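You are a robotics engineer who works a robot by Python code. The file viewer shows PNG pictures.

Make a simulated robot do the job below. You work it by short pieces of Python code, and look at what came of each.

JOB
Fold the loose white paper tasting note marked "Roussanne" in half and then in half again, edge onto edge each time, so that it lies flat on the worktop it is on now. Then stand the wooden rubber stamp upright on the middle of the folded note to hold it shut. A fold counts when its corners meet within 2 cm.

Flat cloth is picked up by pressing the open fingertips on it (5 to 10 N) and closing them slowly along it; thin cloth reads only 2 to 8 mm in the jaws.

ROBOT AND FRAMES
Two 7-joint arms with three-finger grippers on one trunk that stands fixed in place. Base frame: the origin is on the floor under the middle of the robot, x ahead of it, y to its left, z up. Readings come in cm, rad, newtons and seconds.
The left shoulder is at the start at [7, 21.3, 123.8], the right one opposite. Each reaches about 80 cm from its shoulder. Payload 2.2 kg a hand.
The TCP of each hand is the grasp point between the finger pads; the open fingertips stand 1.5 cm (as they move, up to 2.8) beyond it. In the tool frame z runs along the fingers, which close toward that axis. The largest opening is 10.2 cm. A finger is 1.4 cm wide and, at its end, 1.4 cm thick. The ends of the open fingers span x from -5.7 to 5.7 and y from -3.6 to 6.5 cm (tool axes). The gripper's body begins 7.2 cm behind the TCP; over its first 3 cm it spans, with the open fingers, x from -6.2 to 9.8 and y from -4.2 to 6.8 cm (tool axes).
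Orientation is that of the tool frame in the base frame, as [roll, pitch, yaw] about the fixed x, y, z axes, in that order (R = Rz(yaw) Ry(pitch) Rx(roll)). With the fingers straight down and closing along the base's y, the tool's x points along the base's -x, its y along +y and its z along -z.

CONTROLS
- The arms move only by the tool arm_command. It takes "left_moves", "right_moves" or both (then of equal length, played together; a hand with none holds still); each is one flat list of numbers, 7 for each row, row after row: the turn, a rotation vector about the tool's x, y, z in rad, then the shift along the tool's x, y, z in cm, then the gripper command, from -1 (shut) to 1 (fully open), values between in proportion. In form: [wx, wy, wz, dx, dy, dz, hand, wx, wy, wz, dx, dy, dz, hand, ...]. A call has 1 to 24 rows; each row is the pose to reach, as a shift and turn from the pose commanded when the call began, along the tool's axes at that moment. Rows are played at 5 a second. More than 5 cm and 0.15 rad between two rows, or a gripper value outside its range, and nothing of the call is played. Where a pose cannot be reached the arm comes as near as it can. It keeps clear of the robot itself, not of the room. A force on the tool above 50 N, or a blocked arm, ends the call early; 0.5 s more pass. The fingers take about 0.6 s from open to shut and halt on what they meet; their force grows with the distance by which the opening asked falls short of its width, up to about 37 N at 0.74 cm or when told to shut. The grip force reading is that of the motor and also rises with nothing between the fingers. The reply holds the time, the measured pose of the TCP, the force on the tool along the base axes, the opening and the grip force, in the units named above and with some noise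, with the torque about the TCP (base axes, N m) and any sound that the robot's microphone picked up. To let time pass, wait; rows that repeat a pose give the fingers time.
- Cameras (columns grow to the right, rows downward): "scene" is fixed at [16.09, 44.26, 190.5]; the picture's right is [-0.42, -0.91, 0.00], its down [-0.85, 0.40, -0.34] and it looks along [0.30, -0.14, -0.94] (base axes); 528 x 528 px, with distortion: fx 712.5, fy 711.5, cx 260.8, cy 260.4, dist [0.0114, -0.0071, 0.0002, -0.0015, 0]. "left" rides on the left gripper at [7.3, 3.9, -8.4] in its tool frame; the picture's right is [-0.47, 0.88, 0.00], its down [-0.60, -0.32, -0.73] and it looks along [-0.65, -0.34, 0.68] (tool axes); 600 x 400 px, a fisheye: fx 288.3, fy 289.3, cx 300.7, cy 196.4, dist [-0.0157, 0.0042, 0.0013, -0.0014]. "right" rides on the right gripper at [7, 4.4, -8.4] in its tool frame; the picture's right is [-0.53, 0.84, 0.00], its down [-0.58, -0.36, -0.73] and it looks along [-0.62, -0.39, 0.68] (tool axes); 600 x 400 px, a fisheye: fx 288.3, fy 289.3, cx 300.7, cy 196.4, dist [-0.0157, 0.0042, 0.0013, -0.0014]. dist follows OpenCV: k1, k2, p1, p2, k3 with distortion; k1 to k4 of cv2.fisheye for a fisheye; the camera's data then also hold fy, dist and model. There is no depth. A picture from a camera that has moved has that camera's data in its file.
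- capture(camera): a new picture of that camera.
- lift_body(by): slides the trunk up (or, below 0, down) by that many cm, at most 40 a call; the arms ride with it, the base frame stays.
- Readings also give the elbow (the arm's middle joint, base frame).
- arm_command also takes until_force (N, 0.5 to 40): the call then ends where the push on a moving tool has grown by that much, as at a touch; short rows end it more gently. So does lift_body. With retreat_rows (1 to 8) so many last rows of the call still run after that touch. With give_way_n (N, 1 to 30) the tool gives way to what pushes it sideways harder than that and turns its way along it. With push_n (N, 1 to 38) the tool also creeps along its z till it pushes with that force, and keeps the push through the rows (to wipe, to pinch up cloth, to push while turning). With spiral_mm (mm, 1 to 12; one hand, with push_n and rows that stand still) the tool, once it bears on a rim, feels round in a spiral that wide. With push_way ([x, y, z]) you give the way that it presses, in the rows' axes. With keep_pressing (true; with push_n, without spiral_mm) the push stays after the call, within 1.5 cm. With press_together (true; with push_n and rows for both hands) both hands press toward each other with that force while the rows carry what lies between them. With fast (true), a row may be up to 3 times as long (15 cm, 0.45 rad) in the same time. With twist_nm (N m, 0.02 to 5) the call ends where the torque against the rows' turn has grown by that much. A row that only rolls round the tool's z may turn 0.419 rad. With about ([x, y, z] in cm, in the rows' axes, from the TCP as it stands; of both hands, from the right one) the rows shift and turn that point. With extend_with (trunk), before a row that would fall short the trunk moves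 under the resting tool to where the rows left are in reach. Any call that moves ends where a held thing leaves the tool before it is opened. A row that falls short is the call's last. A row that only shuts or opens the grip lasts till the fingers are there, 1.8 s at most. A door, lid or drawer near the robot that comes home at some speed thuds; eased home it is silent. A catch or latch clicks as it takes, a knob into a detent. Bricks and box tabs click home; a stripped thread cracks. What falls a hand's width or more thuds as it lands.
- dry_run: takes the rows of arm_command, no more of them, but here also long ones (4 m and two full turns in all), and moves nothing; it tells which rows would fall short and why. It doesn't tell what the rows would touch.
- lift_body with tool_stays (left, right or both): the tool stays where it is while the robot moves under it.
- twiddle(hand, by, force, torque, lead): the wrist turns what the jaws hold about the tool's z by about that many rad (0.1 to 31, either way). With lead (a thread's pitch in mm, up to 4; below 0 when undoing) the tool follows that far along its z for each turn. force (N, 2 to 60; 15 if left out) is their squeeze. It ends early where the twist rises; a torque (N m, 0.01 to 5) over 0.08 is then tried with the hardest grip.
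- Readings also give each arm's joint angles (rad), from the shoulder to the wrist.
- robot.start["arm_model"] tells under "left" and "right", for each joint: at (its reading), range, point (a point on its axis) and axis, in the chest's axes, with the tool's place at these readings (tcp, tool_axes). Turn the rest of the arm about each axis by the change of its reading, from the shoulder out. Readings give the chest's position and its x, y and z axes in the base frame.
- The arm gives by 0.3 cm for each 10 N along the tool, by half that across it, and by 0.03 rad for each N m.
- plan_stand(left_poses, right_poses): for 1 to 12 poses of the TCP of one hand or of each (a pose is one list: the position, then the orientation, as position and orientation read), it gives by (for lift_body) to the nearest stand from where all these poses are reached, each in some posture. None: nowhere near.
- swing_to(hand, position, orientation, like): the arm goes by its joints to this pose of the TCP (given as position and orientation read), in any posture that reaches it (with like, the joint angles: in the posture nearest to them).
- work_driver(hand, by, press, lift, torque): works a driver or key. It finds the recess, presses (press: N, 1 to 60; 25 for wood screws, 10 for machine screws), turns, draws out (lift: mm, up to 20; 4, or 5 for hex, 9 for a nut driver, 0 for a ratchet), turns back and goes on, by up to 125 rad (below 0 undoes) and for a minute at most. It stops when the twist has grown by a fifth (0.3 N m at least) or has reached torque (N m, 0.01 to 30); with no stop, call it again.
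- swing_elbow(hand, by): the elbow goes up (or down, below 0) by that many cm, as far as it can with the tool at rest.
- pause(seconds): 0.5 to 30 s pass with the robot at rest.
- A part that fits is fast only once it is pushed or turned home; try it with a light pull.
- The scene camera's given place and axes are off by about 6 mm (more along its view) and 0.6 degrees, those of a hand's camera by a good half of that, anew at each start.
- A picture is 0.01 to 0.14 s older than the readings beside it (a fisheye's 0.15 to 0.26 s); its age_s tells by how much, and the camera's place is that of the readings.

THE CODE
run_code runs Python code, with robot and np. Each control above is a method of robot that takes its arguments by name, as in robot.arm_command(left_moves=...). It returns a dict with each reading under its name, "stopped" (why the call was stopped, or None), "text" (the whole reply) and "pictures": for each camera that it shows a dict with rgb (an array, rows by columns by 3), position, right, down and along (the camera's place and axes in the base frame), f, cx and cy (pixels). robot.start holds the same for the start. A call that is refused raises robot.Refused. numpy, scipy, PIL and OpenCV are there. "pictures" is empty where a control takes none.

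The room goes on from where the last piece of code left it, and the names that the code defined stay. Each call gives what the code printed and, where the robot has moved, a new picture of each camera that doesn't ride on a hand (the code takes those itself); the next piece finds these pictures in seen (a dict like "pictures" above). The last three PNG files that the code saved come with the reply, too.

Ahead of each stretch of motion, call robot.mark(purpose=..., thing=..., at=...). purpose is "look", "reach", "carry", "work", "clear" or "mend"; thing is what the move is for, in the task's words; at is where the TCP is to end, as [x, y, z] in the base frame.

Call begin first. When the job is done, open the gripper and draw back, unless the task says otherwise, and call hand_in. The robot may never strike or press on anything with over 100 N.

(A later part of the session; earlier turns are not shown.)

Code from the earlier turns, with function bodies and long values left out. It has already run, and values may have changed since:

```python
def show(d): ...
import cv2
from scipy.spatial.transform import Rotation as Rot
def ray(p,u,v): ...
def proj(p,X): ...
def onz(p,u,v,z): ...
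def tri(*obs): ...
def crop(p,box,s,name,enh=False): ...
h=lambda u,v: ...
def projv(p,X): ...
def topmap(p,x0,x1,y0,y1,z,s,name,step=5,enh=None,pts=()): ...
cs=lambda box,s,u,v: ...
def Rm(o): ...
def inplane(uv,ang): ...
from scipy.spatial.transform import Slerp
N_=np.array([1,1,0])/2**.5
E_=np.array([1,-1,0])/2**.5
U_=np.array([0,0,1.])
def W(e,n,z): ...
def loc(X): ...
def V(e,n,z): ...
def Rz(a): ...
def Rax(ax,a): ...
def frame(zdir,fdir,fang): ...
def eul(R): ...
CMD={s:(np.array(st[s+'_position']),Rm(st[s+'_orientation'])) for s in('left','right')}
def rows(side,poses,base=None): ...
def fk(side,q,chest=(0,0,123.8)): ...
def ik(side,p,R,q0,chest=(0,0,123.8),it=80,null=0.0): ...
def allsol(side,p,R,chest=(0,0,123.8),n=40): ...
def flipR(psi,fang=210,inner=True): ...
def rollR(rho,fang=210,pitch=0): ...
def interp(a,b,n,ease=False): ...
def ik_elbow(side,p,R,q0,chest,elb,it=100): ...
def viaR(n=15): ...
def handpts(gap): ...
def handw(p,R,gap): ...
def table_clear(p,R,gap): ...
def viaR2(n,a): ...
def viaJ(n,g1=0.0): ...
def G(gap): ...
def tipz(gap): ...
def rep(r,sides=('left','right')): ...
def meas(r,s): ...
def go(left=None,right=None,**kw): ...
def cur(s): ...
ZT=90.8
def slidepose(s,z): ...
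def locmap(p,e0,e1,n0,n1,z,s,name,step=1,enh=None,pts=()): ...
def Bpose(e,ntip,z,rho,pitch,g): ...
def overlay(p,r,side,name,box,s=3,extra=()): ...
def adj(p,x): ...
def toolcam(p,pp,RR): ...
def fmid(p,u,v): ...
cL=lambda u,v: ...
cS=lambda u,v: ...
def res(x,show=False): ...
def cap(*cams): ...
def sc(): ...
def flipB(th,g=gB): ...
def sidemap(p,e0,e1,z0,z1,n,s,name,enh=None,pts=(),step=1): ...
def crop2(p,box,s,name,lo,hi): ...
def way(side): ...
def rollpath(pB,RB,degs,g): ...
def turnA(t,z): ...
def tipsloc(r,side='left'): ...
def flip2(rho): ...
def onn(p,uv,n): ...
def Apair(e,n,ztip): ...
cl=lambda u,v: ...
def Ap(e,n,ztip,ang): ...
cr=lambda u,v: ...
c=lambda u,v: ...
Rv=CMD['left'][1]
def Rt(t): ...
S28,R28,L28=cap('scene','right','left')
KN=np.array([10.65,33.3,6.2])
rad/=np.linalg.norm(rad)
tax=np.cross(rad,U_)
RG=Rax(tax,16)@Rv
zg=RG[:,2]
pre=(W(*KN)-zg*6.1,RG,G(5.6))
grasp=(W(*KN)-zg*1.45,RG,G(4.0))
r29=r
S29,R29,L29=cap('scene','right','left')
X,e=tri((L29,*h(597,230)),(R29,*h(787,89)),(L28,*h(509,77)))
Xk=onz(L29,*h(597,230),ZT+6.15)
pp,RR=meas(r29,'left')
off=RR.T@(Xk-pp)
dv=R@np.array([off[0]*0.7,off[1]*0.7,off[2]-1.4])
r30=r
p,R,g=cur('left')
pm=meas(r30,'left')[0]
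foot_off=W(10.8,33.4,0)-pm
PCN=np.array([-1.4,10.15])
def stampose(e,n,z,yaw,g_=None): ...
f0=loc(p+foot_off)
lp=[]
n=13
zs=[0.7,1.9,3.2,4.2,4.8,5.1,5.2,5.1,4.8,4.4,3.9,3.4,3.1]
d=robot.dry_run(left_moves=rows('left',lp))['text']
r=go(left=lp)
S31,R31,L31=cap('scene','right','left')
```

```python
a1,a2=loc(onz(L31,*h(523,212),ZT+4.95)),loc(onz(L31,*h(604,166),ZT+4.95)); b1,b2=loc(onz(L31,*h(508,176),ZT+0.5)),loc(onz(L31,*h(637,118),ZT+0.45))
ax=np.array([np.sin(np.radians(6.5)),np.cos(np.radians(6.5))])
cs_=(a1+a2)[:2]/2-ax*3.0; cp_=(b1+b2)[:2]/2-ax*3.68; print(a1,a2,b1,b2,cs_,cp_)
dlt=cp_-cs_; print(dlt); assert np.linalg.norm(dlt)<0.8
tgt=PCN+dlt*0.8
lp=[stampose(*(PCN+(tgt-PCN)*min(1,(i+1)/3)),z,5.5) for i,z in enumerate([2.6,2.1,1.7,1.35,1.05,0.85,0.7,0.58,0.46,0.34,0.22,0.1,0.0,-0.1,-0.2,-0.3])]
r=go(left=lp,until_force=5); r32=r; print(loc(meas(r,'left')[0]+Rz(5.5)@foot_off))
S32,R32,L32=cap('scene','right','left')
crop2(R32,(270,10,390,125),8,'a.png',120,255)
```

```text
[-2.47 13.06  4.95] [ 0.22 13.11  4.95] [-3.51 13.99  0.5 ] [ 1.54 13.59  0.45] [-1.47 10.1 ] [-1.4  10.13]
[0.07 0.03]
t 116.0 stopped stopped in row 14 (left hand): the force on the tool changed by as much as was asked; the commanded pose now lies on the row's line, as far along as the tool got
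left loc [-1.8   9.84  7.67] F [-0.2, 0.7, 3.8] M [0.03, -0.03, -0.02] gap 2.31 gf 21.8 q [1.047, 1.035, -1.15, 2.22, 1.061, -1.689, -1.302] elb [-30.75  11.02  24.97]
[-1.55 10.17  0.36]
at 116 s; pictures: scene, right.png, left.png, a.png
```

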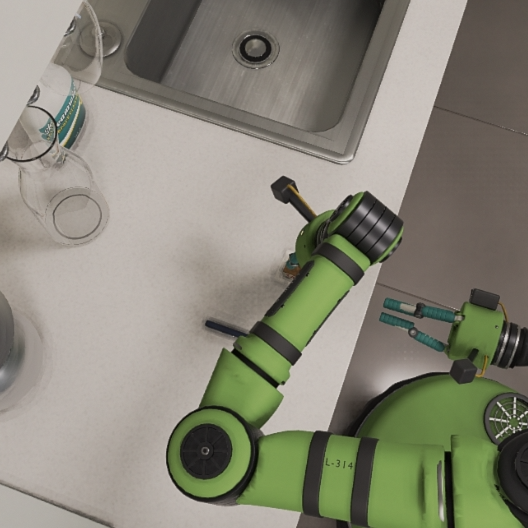

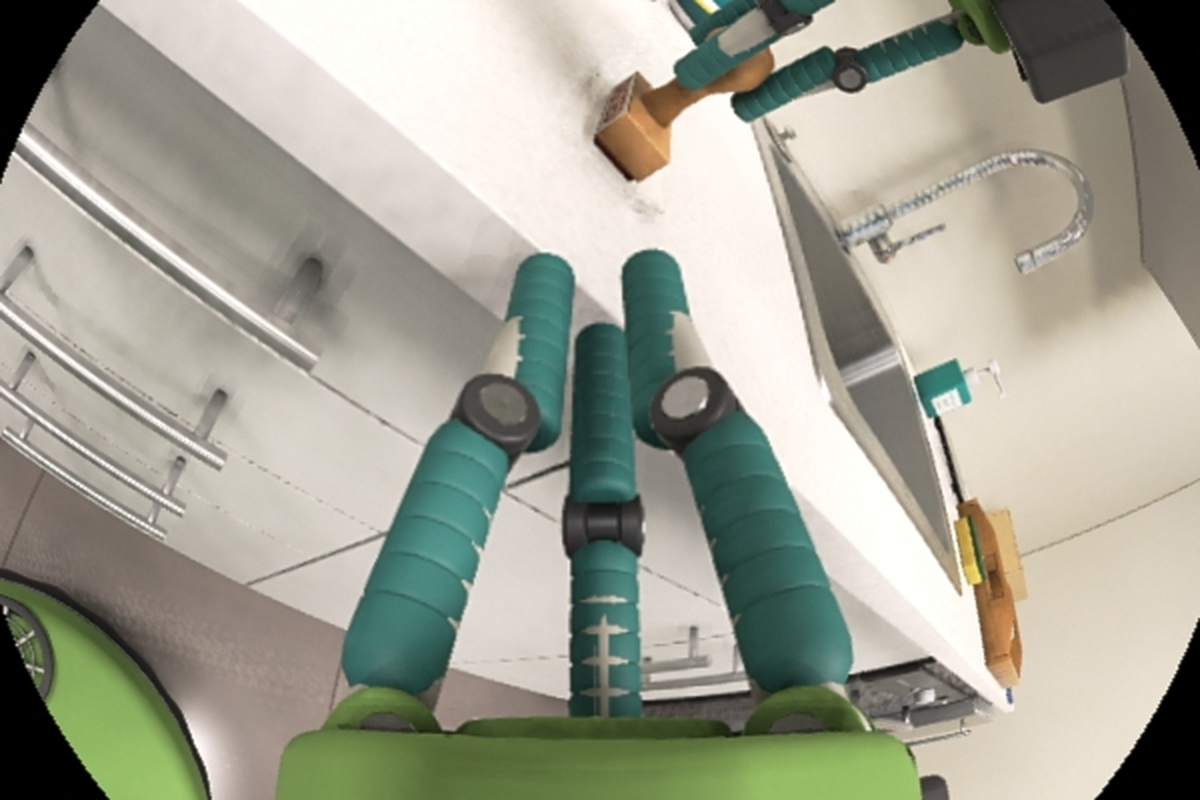

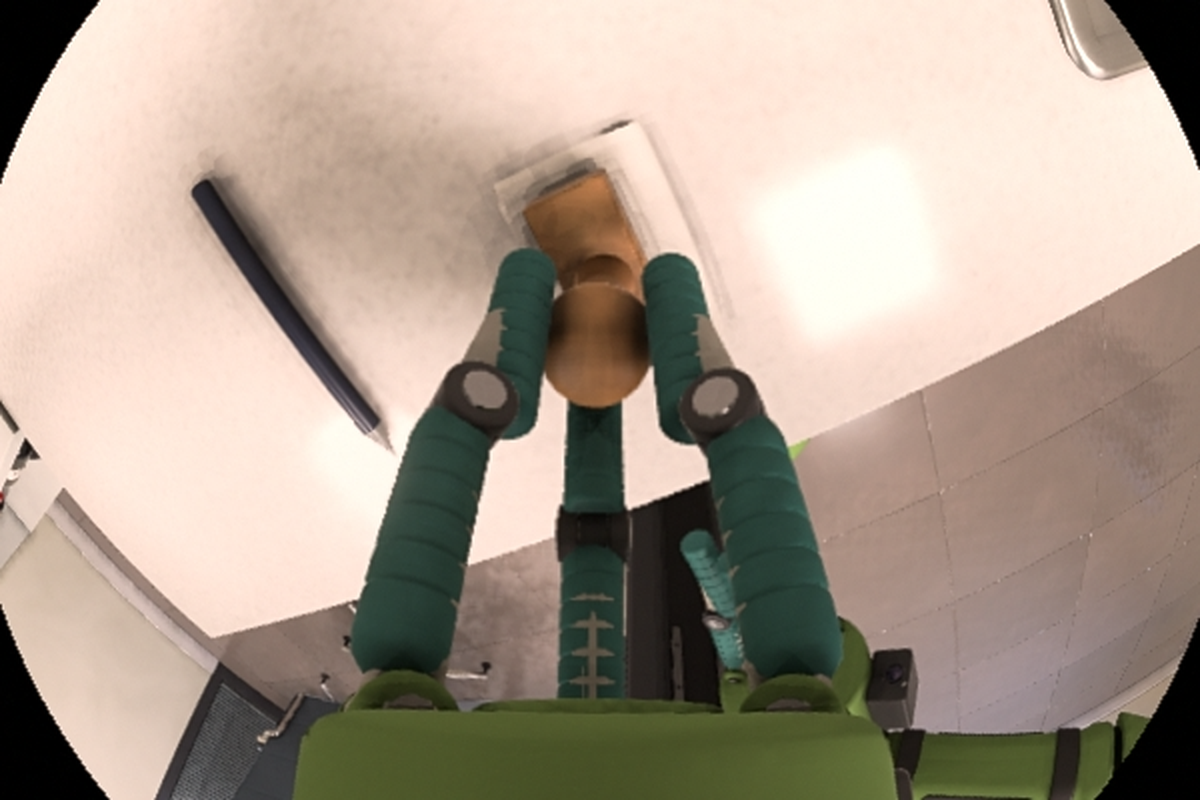

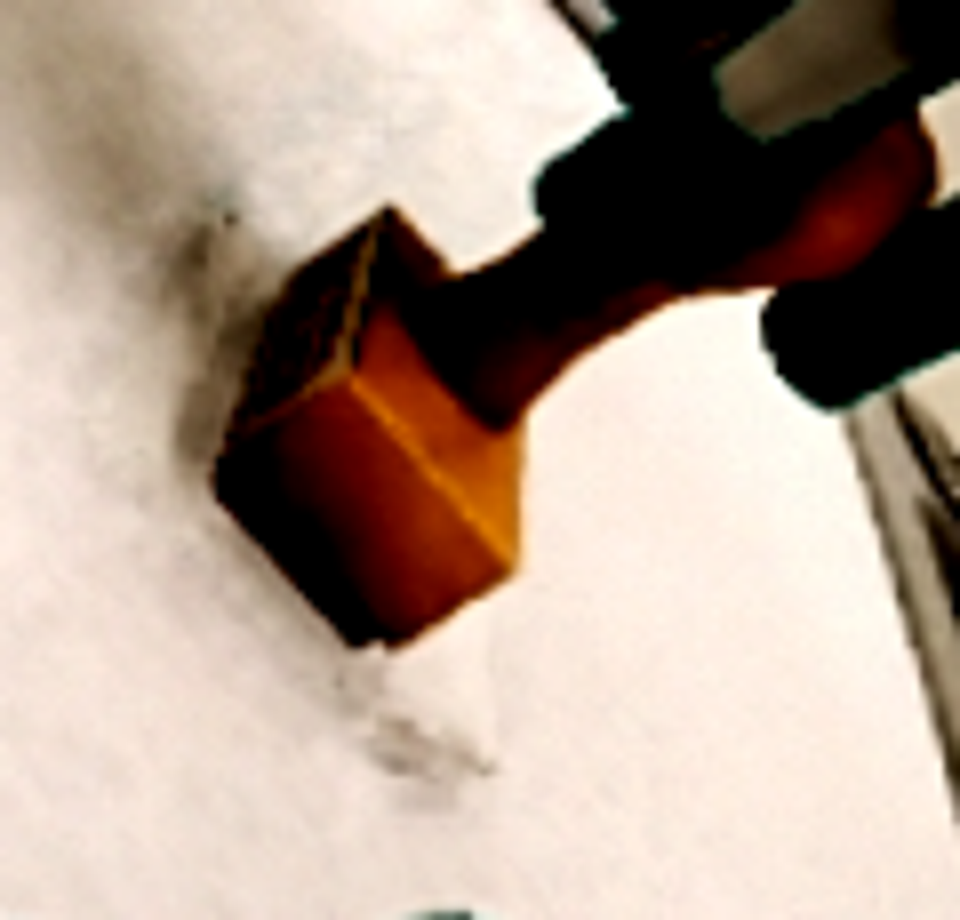

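```python
CMD['left']=(CMD['left'][0]-U_*0.1,Rz(5.5)@RG); p,R,g=cur('left')
lp=[(p+U_*dz,R,G(gp)) for dz,gp in[(0.05,2.4),(0.1,2.8),(0.1,3.3),(0.1,3.9),(0.1,4.2)]]
robot.mark(purpose='clear',thing='rubber stamp',at=list(map(float,p-R[:,2]*7)))
r=go(left=lp); r33=r
S33,R33,L33=cap('scene','right','left')
crop2(R33,(270,10,390,125),8,'a.png',120,255)
```

```text
t 118.1 stopped None
left loc [-1.61  9.86  7.44] F [-0.3, 0.7, 0.8] M [0.01, -0.04, 0.02] gap 4.01 gf 0.1 q [1.045, 1.031, -1.15, 2.217, 1.061, -1.689, -1.302] elb [-30.64  10.54  25.27]
at 118 s; pictures: scene, right.png, left.png, a.png
```

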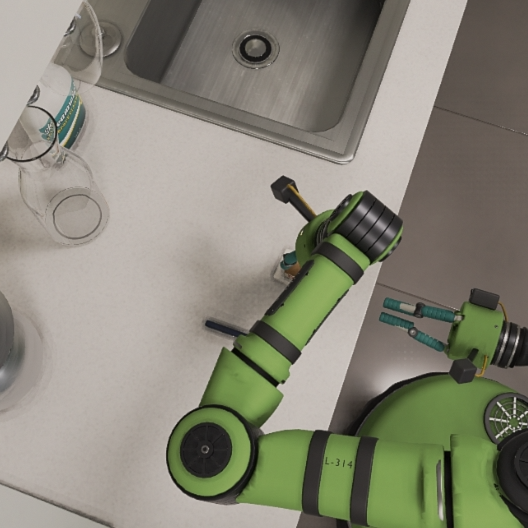

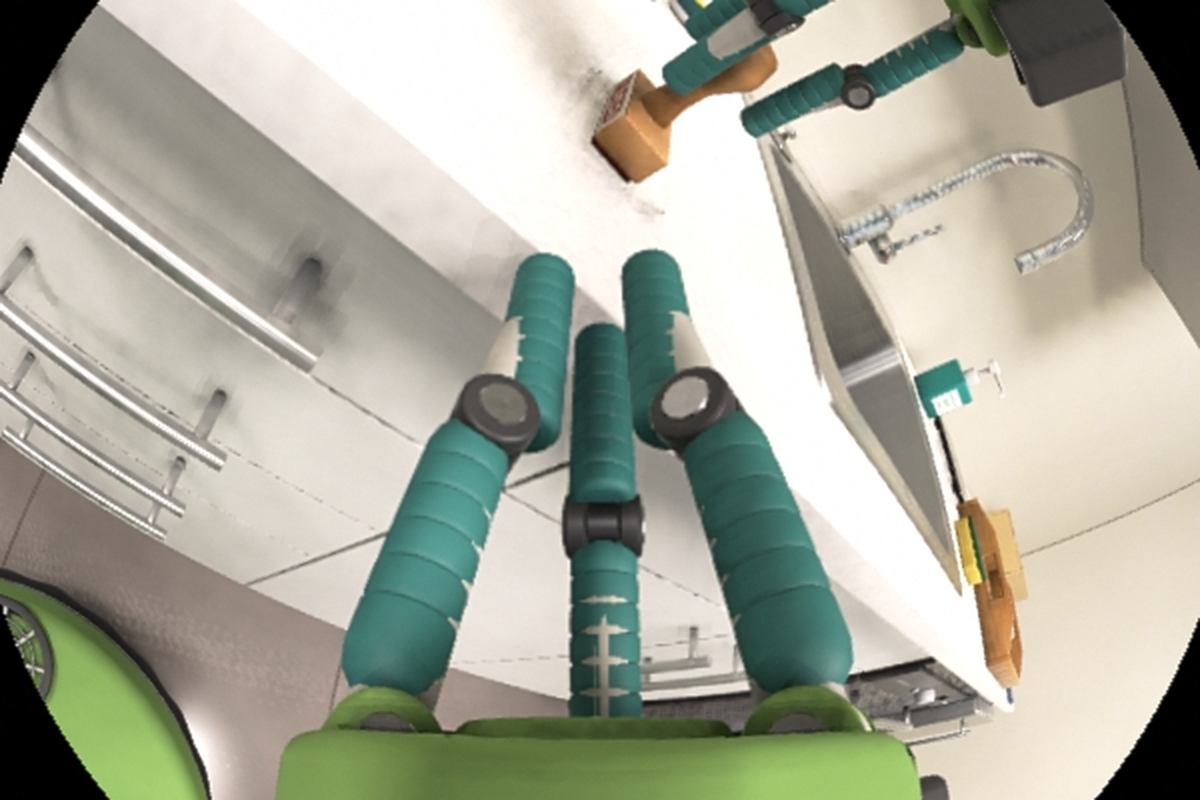

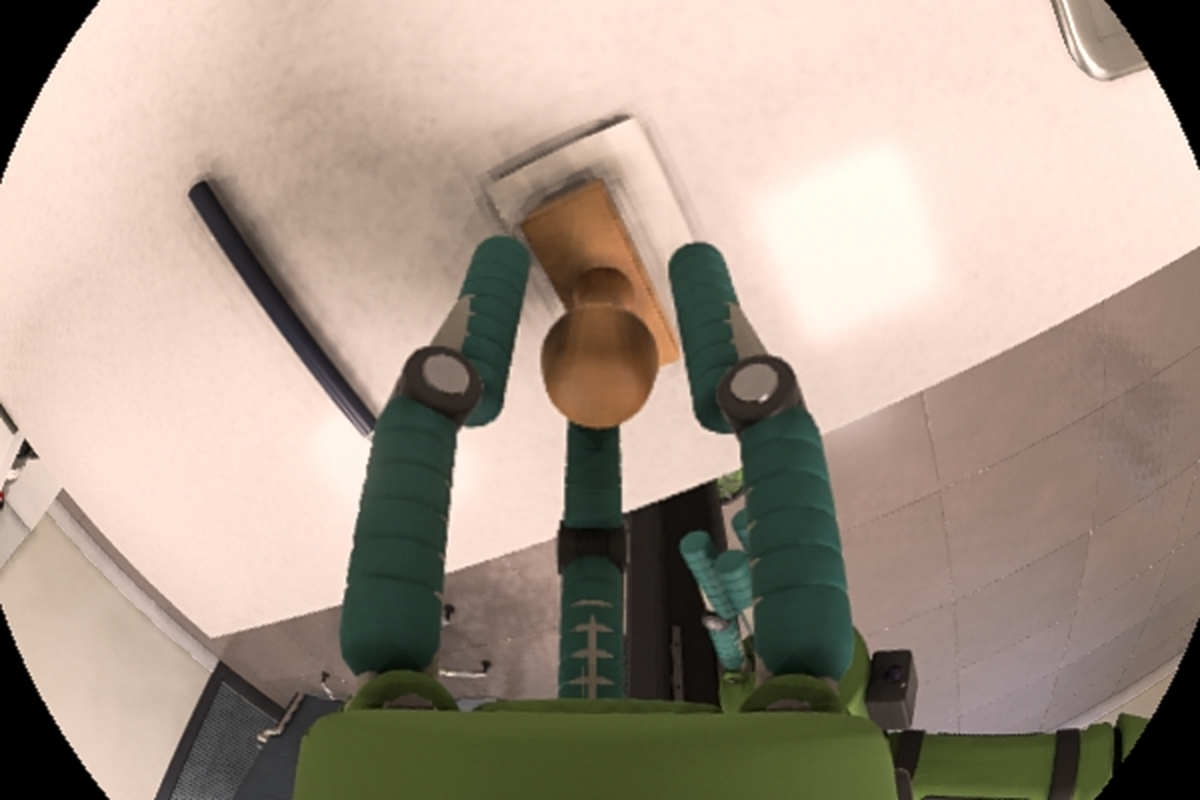

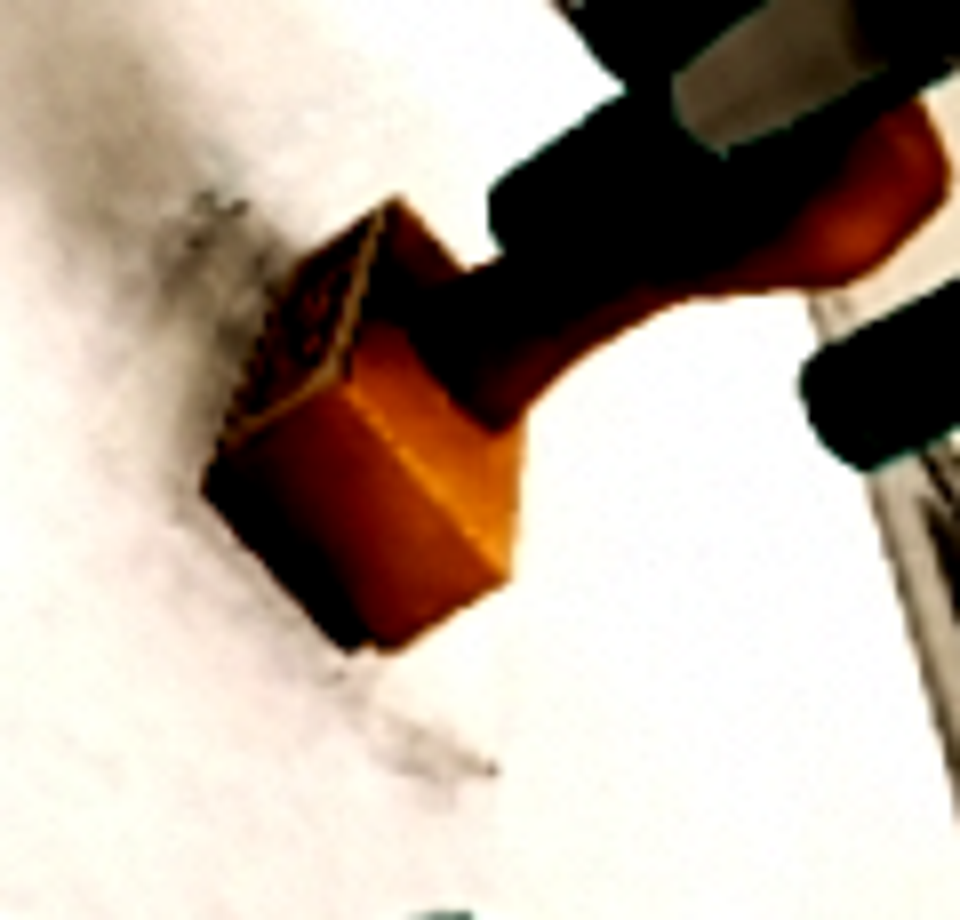

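```python
p,R,g=cur('left'); zt_=R[:,2]
lp=[(p-zt_*d+U_*u,R,G(gp)) for d,u,gp in[(0.3,0,5.2),(1.3,0.1,6.4),(2.8,0.5,7.6),(4.2,1.5,8.8)]]
l0=loc(lp[-1][0]); l1=np.array([-19,14,19.0]); n=9; sl=Slerp([0,1],Rot.from_matrix([R,Rv]))
for i in range(1,n+1):
    t=i/n; u=3*t*t-2*t**3; l=l0+(l1-l0)*u; l[2]=l0[2]+(l1[2]-l0[2])*(1-(1-t)**2.6); lp.append((W(*l),sl(u).as_matrix(),1.0))
a=cur('right'); rp=[]
for i in range(1,len(lp)+1):
    t=min(1,i/8); u=3*t*t-2*t**3; rp.append((a[0]+V(0,-5,4)*u,a[1],a[2]+(1-a[2])*u))
d=robot.dry_run(left_moves=rows('left',lp),right_moves=rows('right',rp))['text']; print(d); assert 'every row' in d
robot.mark(purpose='clear',thing='rubber stamp',at=list(map(float,lp[-1][0])))
r=go(left=lp,right=rp); r34=r
S34,R34,L34=cap('scene','right','left')
crop(S34,(255,225,355,315),10,'a.png')
```

```text
every row is in reach
t 121.9 stopped None
left loc [-18.88  14.1   18.92] F [-0.9, 0.3, -0.1] M [0.0, 0.01, 0.02] gap 9.94 gf 0.0 q [1.14, 1.604, -0.888, 2.128, 1.721, -1.775, -1.932] elb [-44.41   4.82  34.08]
right loc [-2.53 -9.53  6.04] F [-0.8, -0.1, -0.7] M [0.03, 0.0, 0.0] gap 9.95 gf 0.0 q [1.147, 0.007, -2.396, 2.217, -0.707, -1.707, -2.681] elb [ 23.1  -28.15  18.54]
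at 122 s; pictures: scene, right.png, left.png, a.png
```

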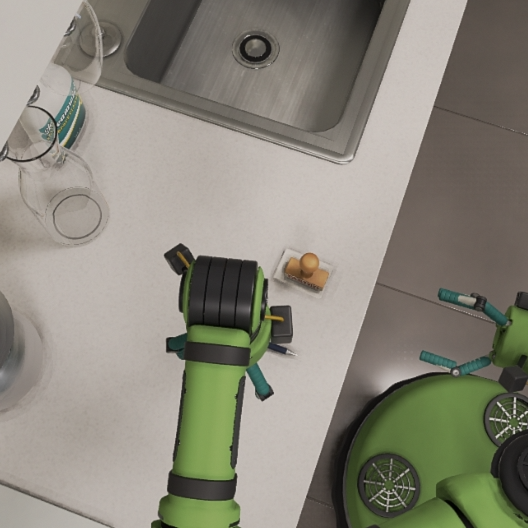

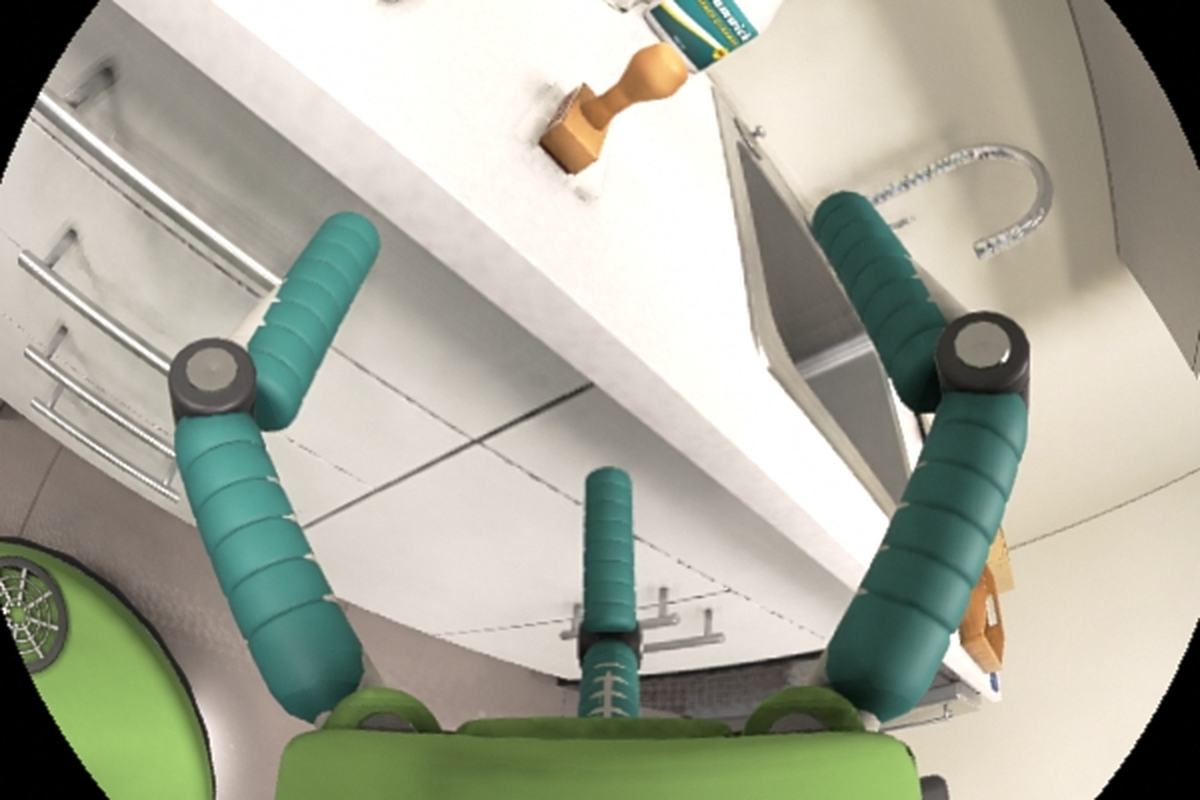

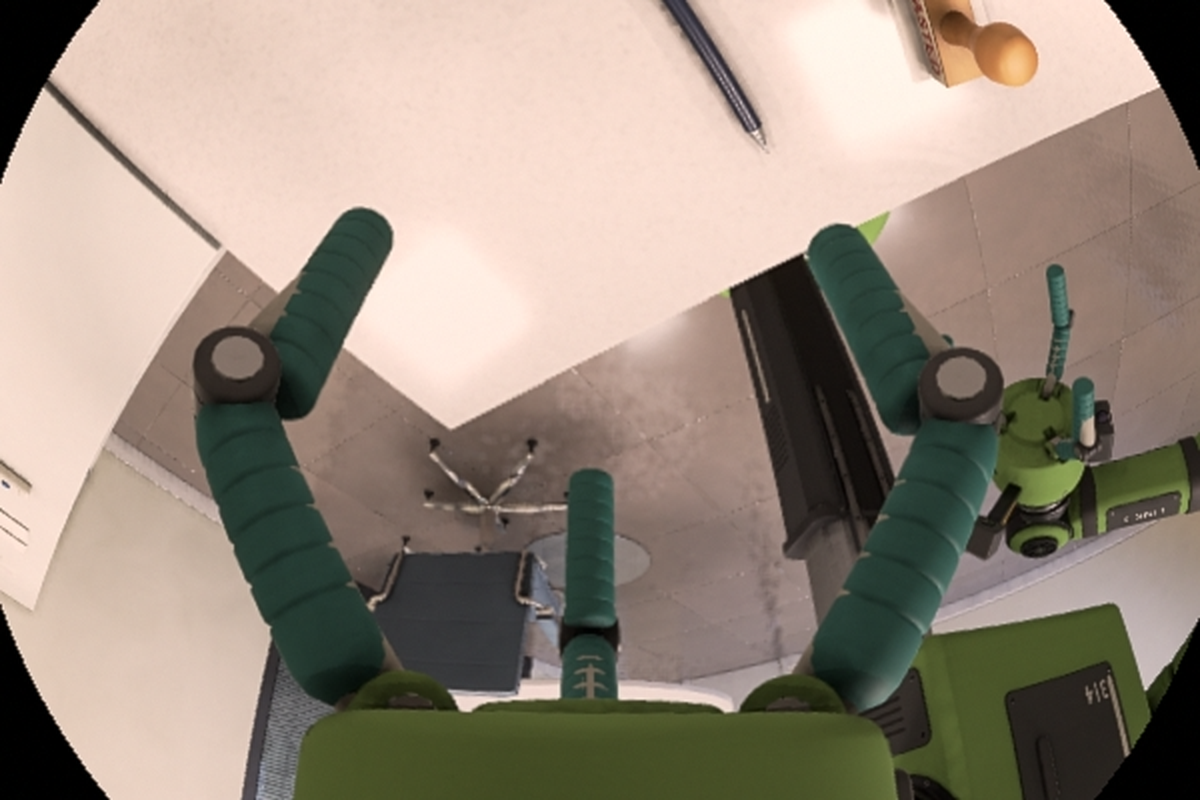

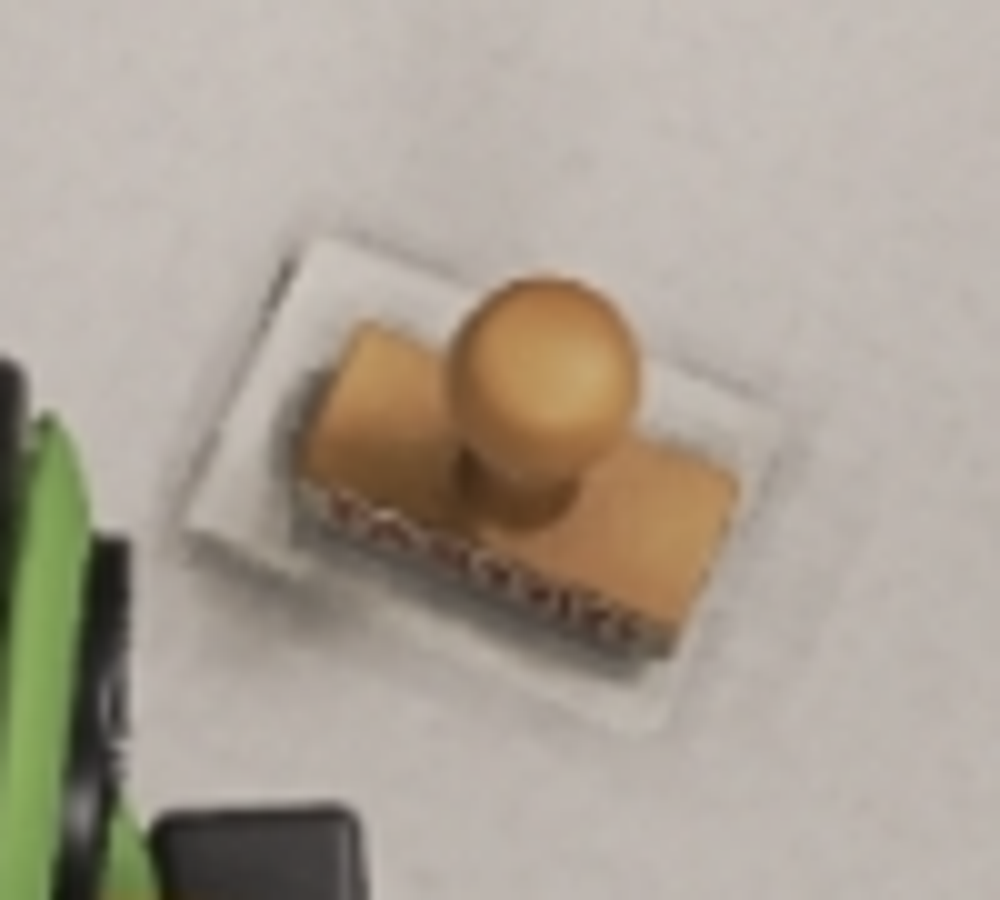

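```python
c=lambda u,v:cs((255,225),10,u,v)
Cn=np.array([loc(onz(S34,*c(*uv),ZT+0.35)) for uv in[(315,235),(782,412),(648,738),(185,525)]]); print(Cn,[np.linalg.norm(Cn[i]-Cn[(i+1)%4]).round(2) for i in range(4)],Cn.mean(0))
Bs=np.array([loc(onz(S34,*c(*uv),ZT+2.4)) for uv in[(365,322),(742,478),(668,632),(297,465)]]); print('base top',Bs.mean(0))
X,e=tri((S34,*c(544,372)),(R34,*h(659,70)),(L34,*h(1008,55))); print('knob',loc(X),e)
robot.pause(seconds=3)
S35,R35,L35=cap('scene','right','left')
def shift(a,b,box):
    f=lambda p:p['rgb'][box[1]:box[3],box[0]:box[2]].astype(np.float32) @ np.array([1,0,-1],np.float32)
    return cv2.phaseCorrelate(f(a),f(b))
print(shift(S34,S35,(275,240,339,304)),shift(R34,R35,(262,12,358,108)))
crop2(R35,(245,10,355,115),9,'a.png',140,255); crop2(L35,(425,0,530,60),9,'b.png',120,255); crop2(S35,(255,225,355,315),10,'c.png',120,220)
```

```text
[[ 1.37 13.9   0.35]
 [ 1.1   6.54  0.35]
 [-4.3   6.82  0.35]
 [-3.54 14.18  0.35]] [np.float64(7.36), np.float64(5.4), np.float64(7.41), np.float64(4.92)] [-1.34 10.36  0.35]
base top [-1.82  9.78  2.4 ]
knob [-1.69  9.7   6.6 ] [0.02, 0.29, 0.31]
((-0.039727119491267615, -0.08724522365456977), 1.1660462489817291) ((-0.08051632714342816, 0.3196453000691477), 0.9946110430690978)
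at 125 s; pictures: scene, a.png, b.png, c.png
```

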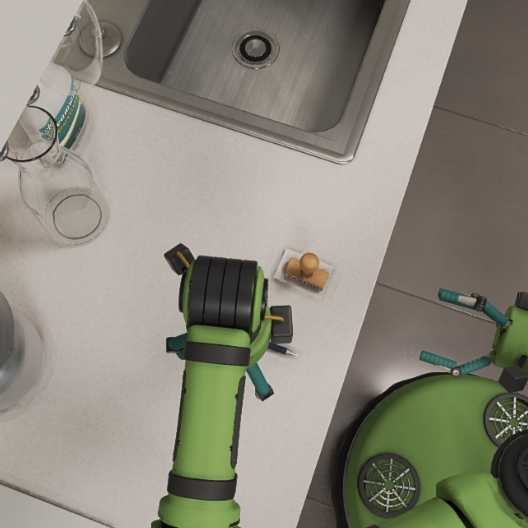

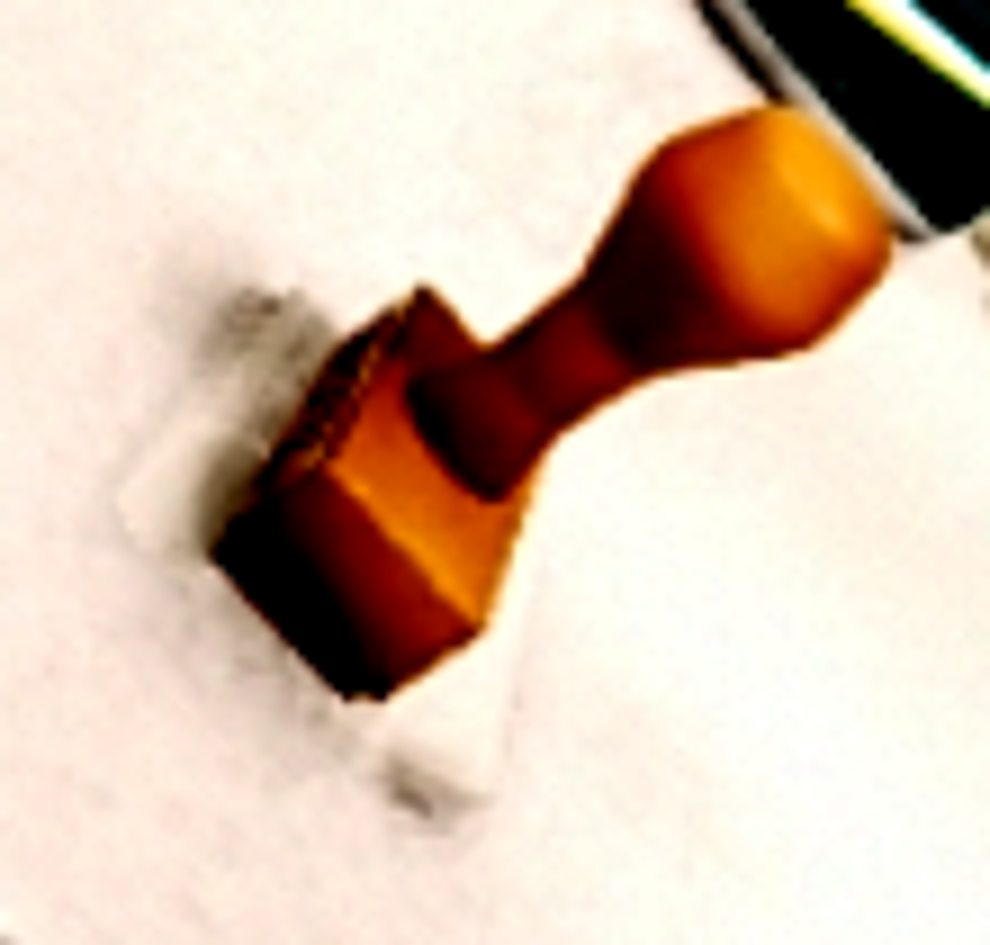

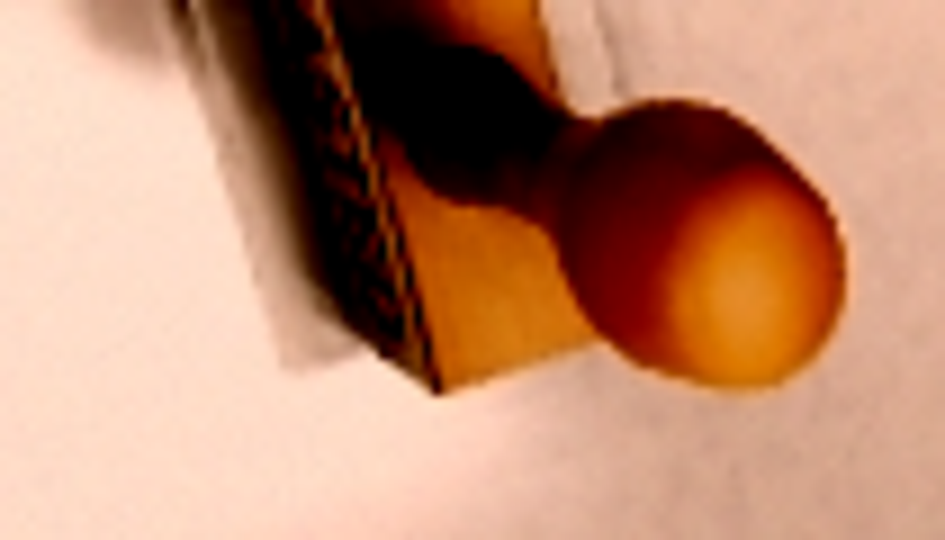

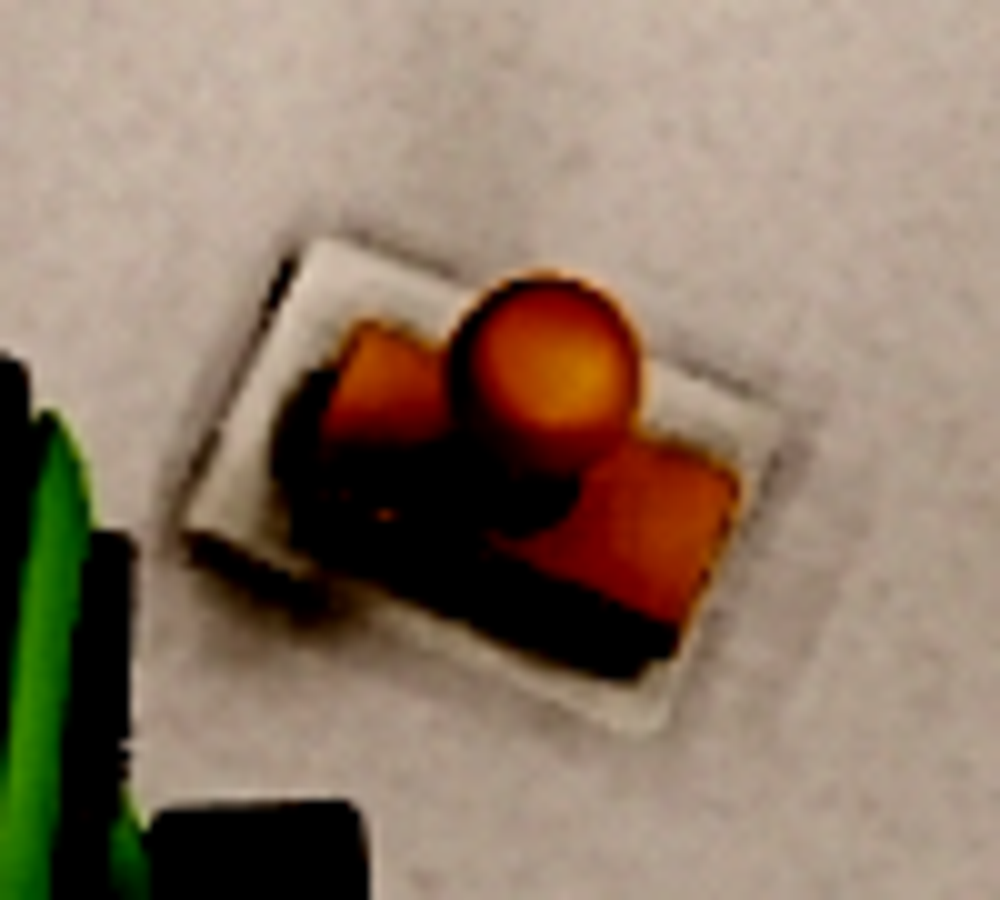

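Request:
hand_in()

```text
Handed in.
```

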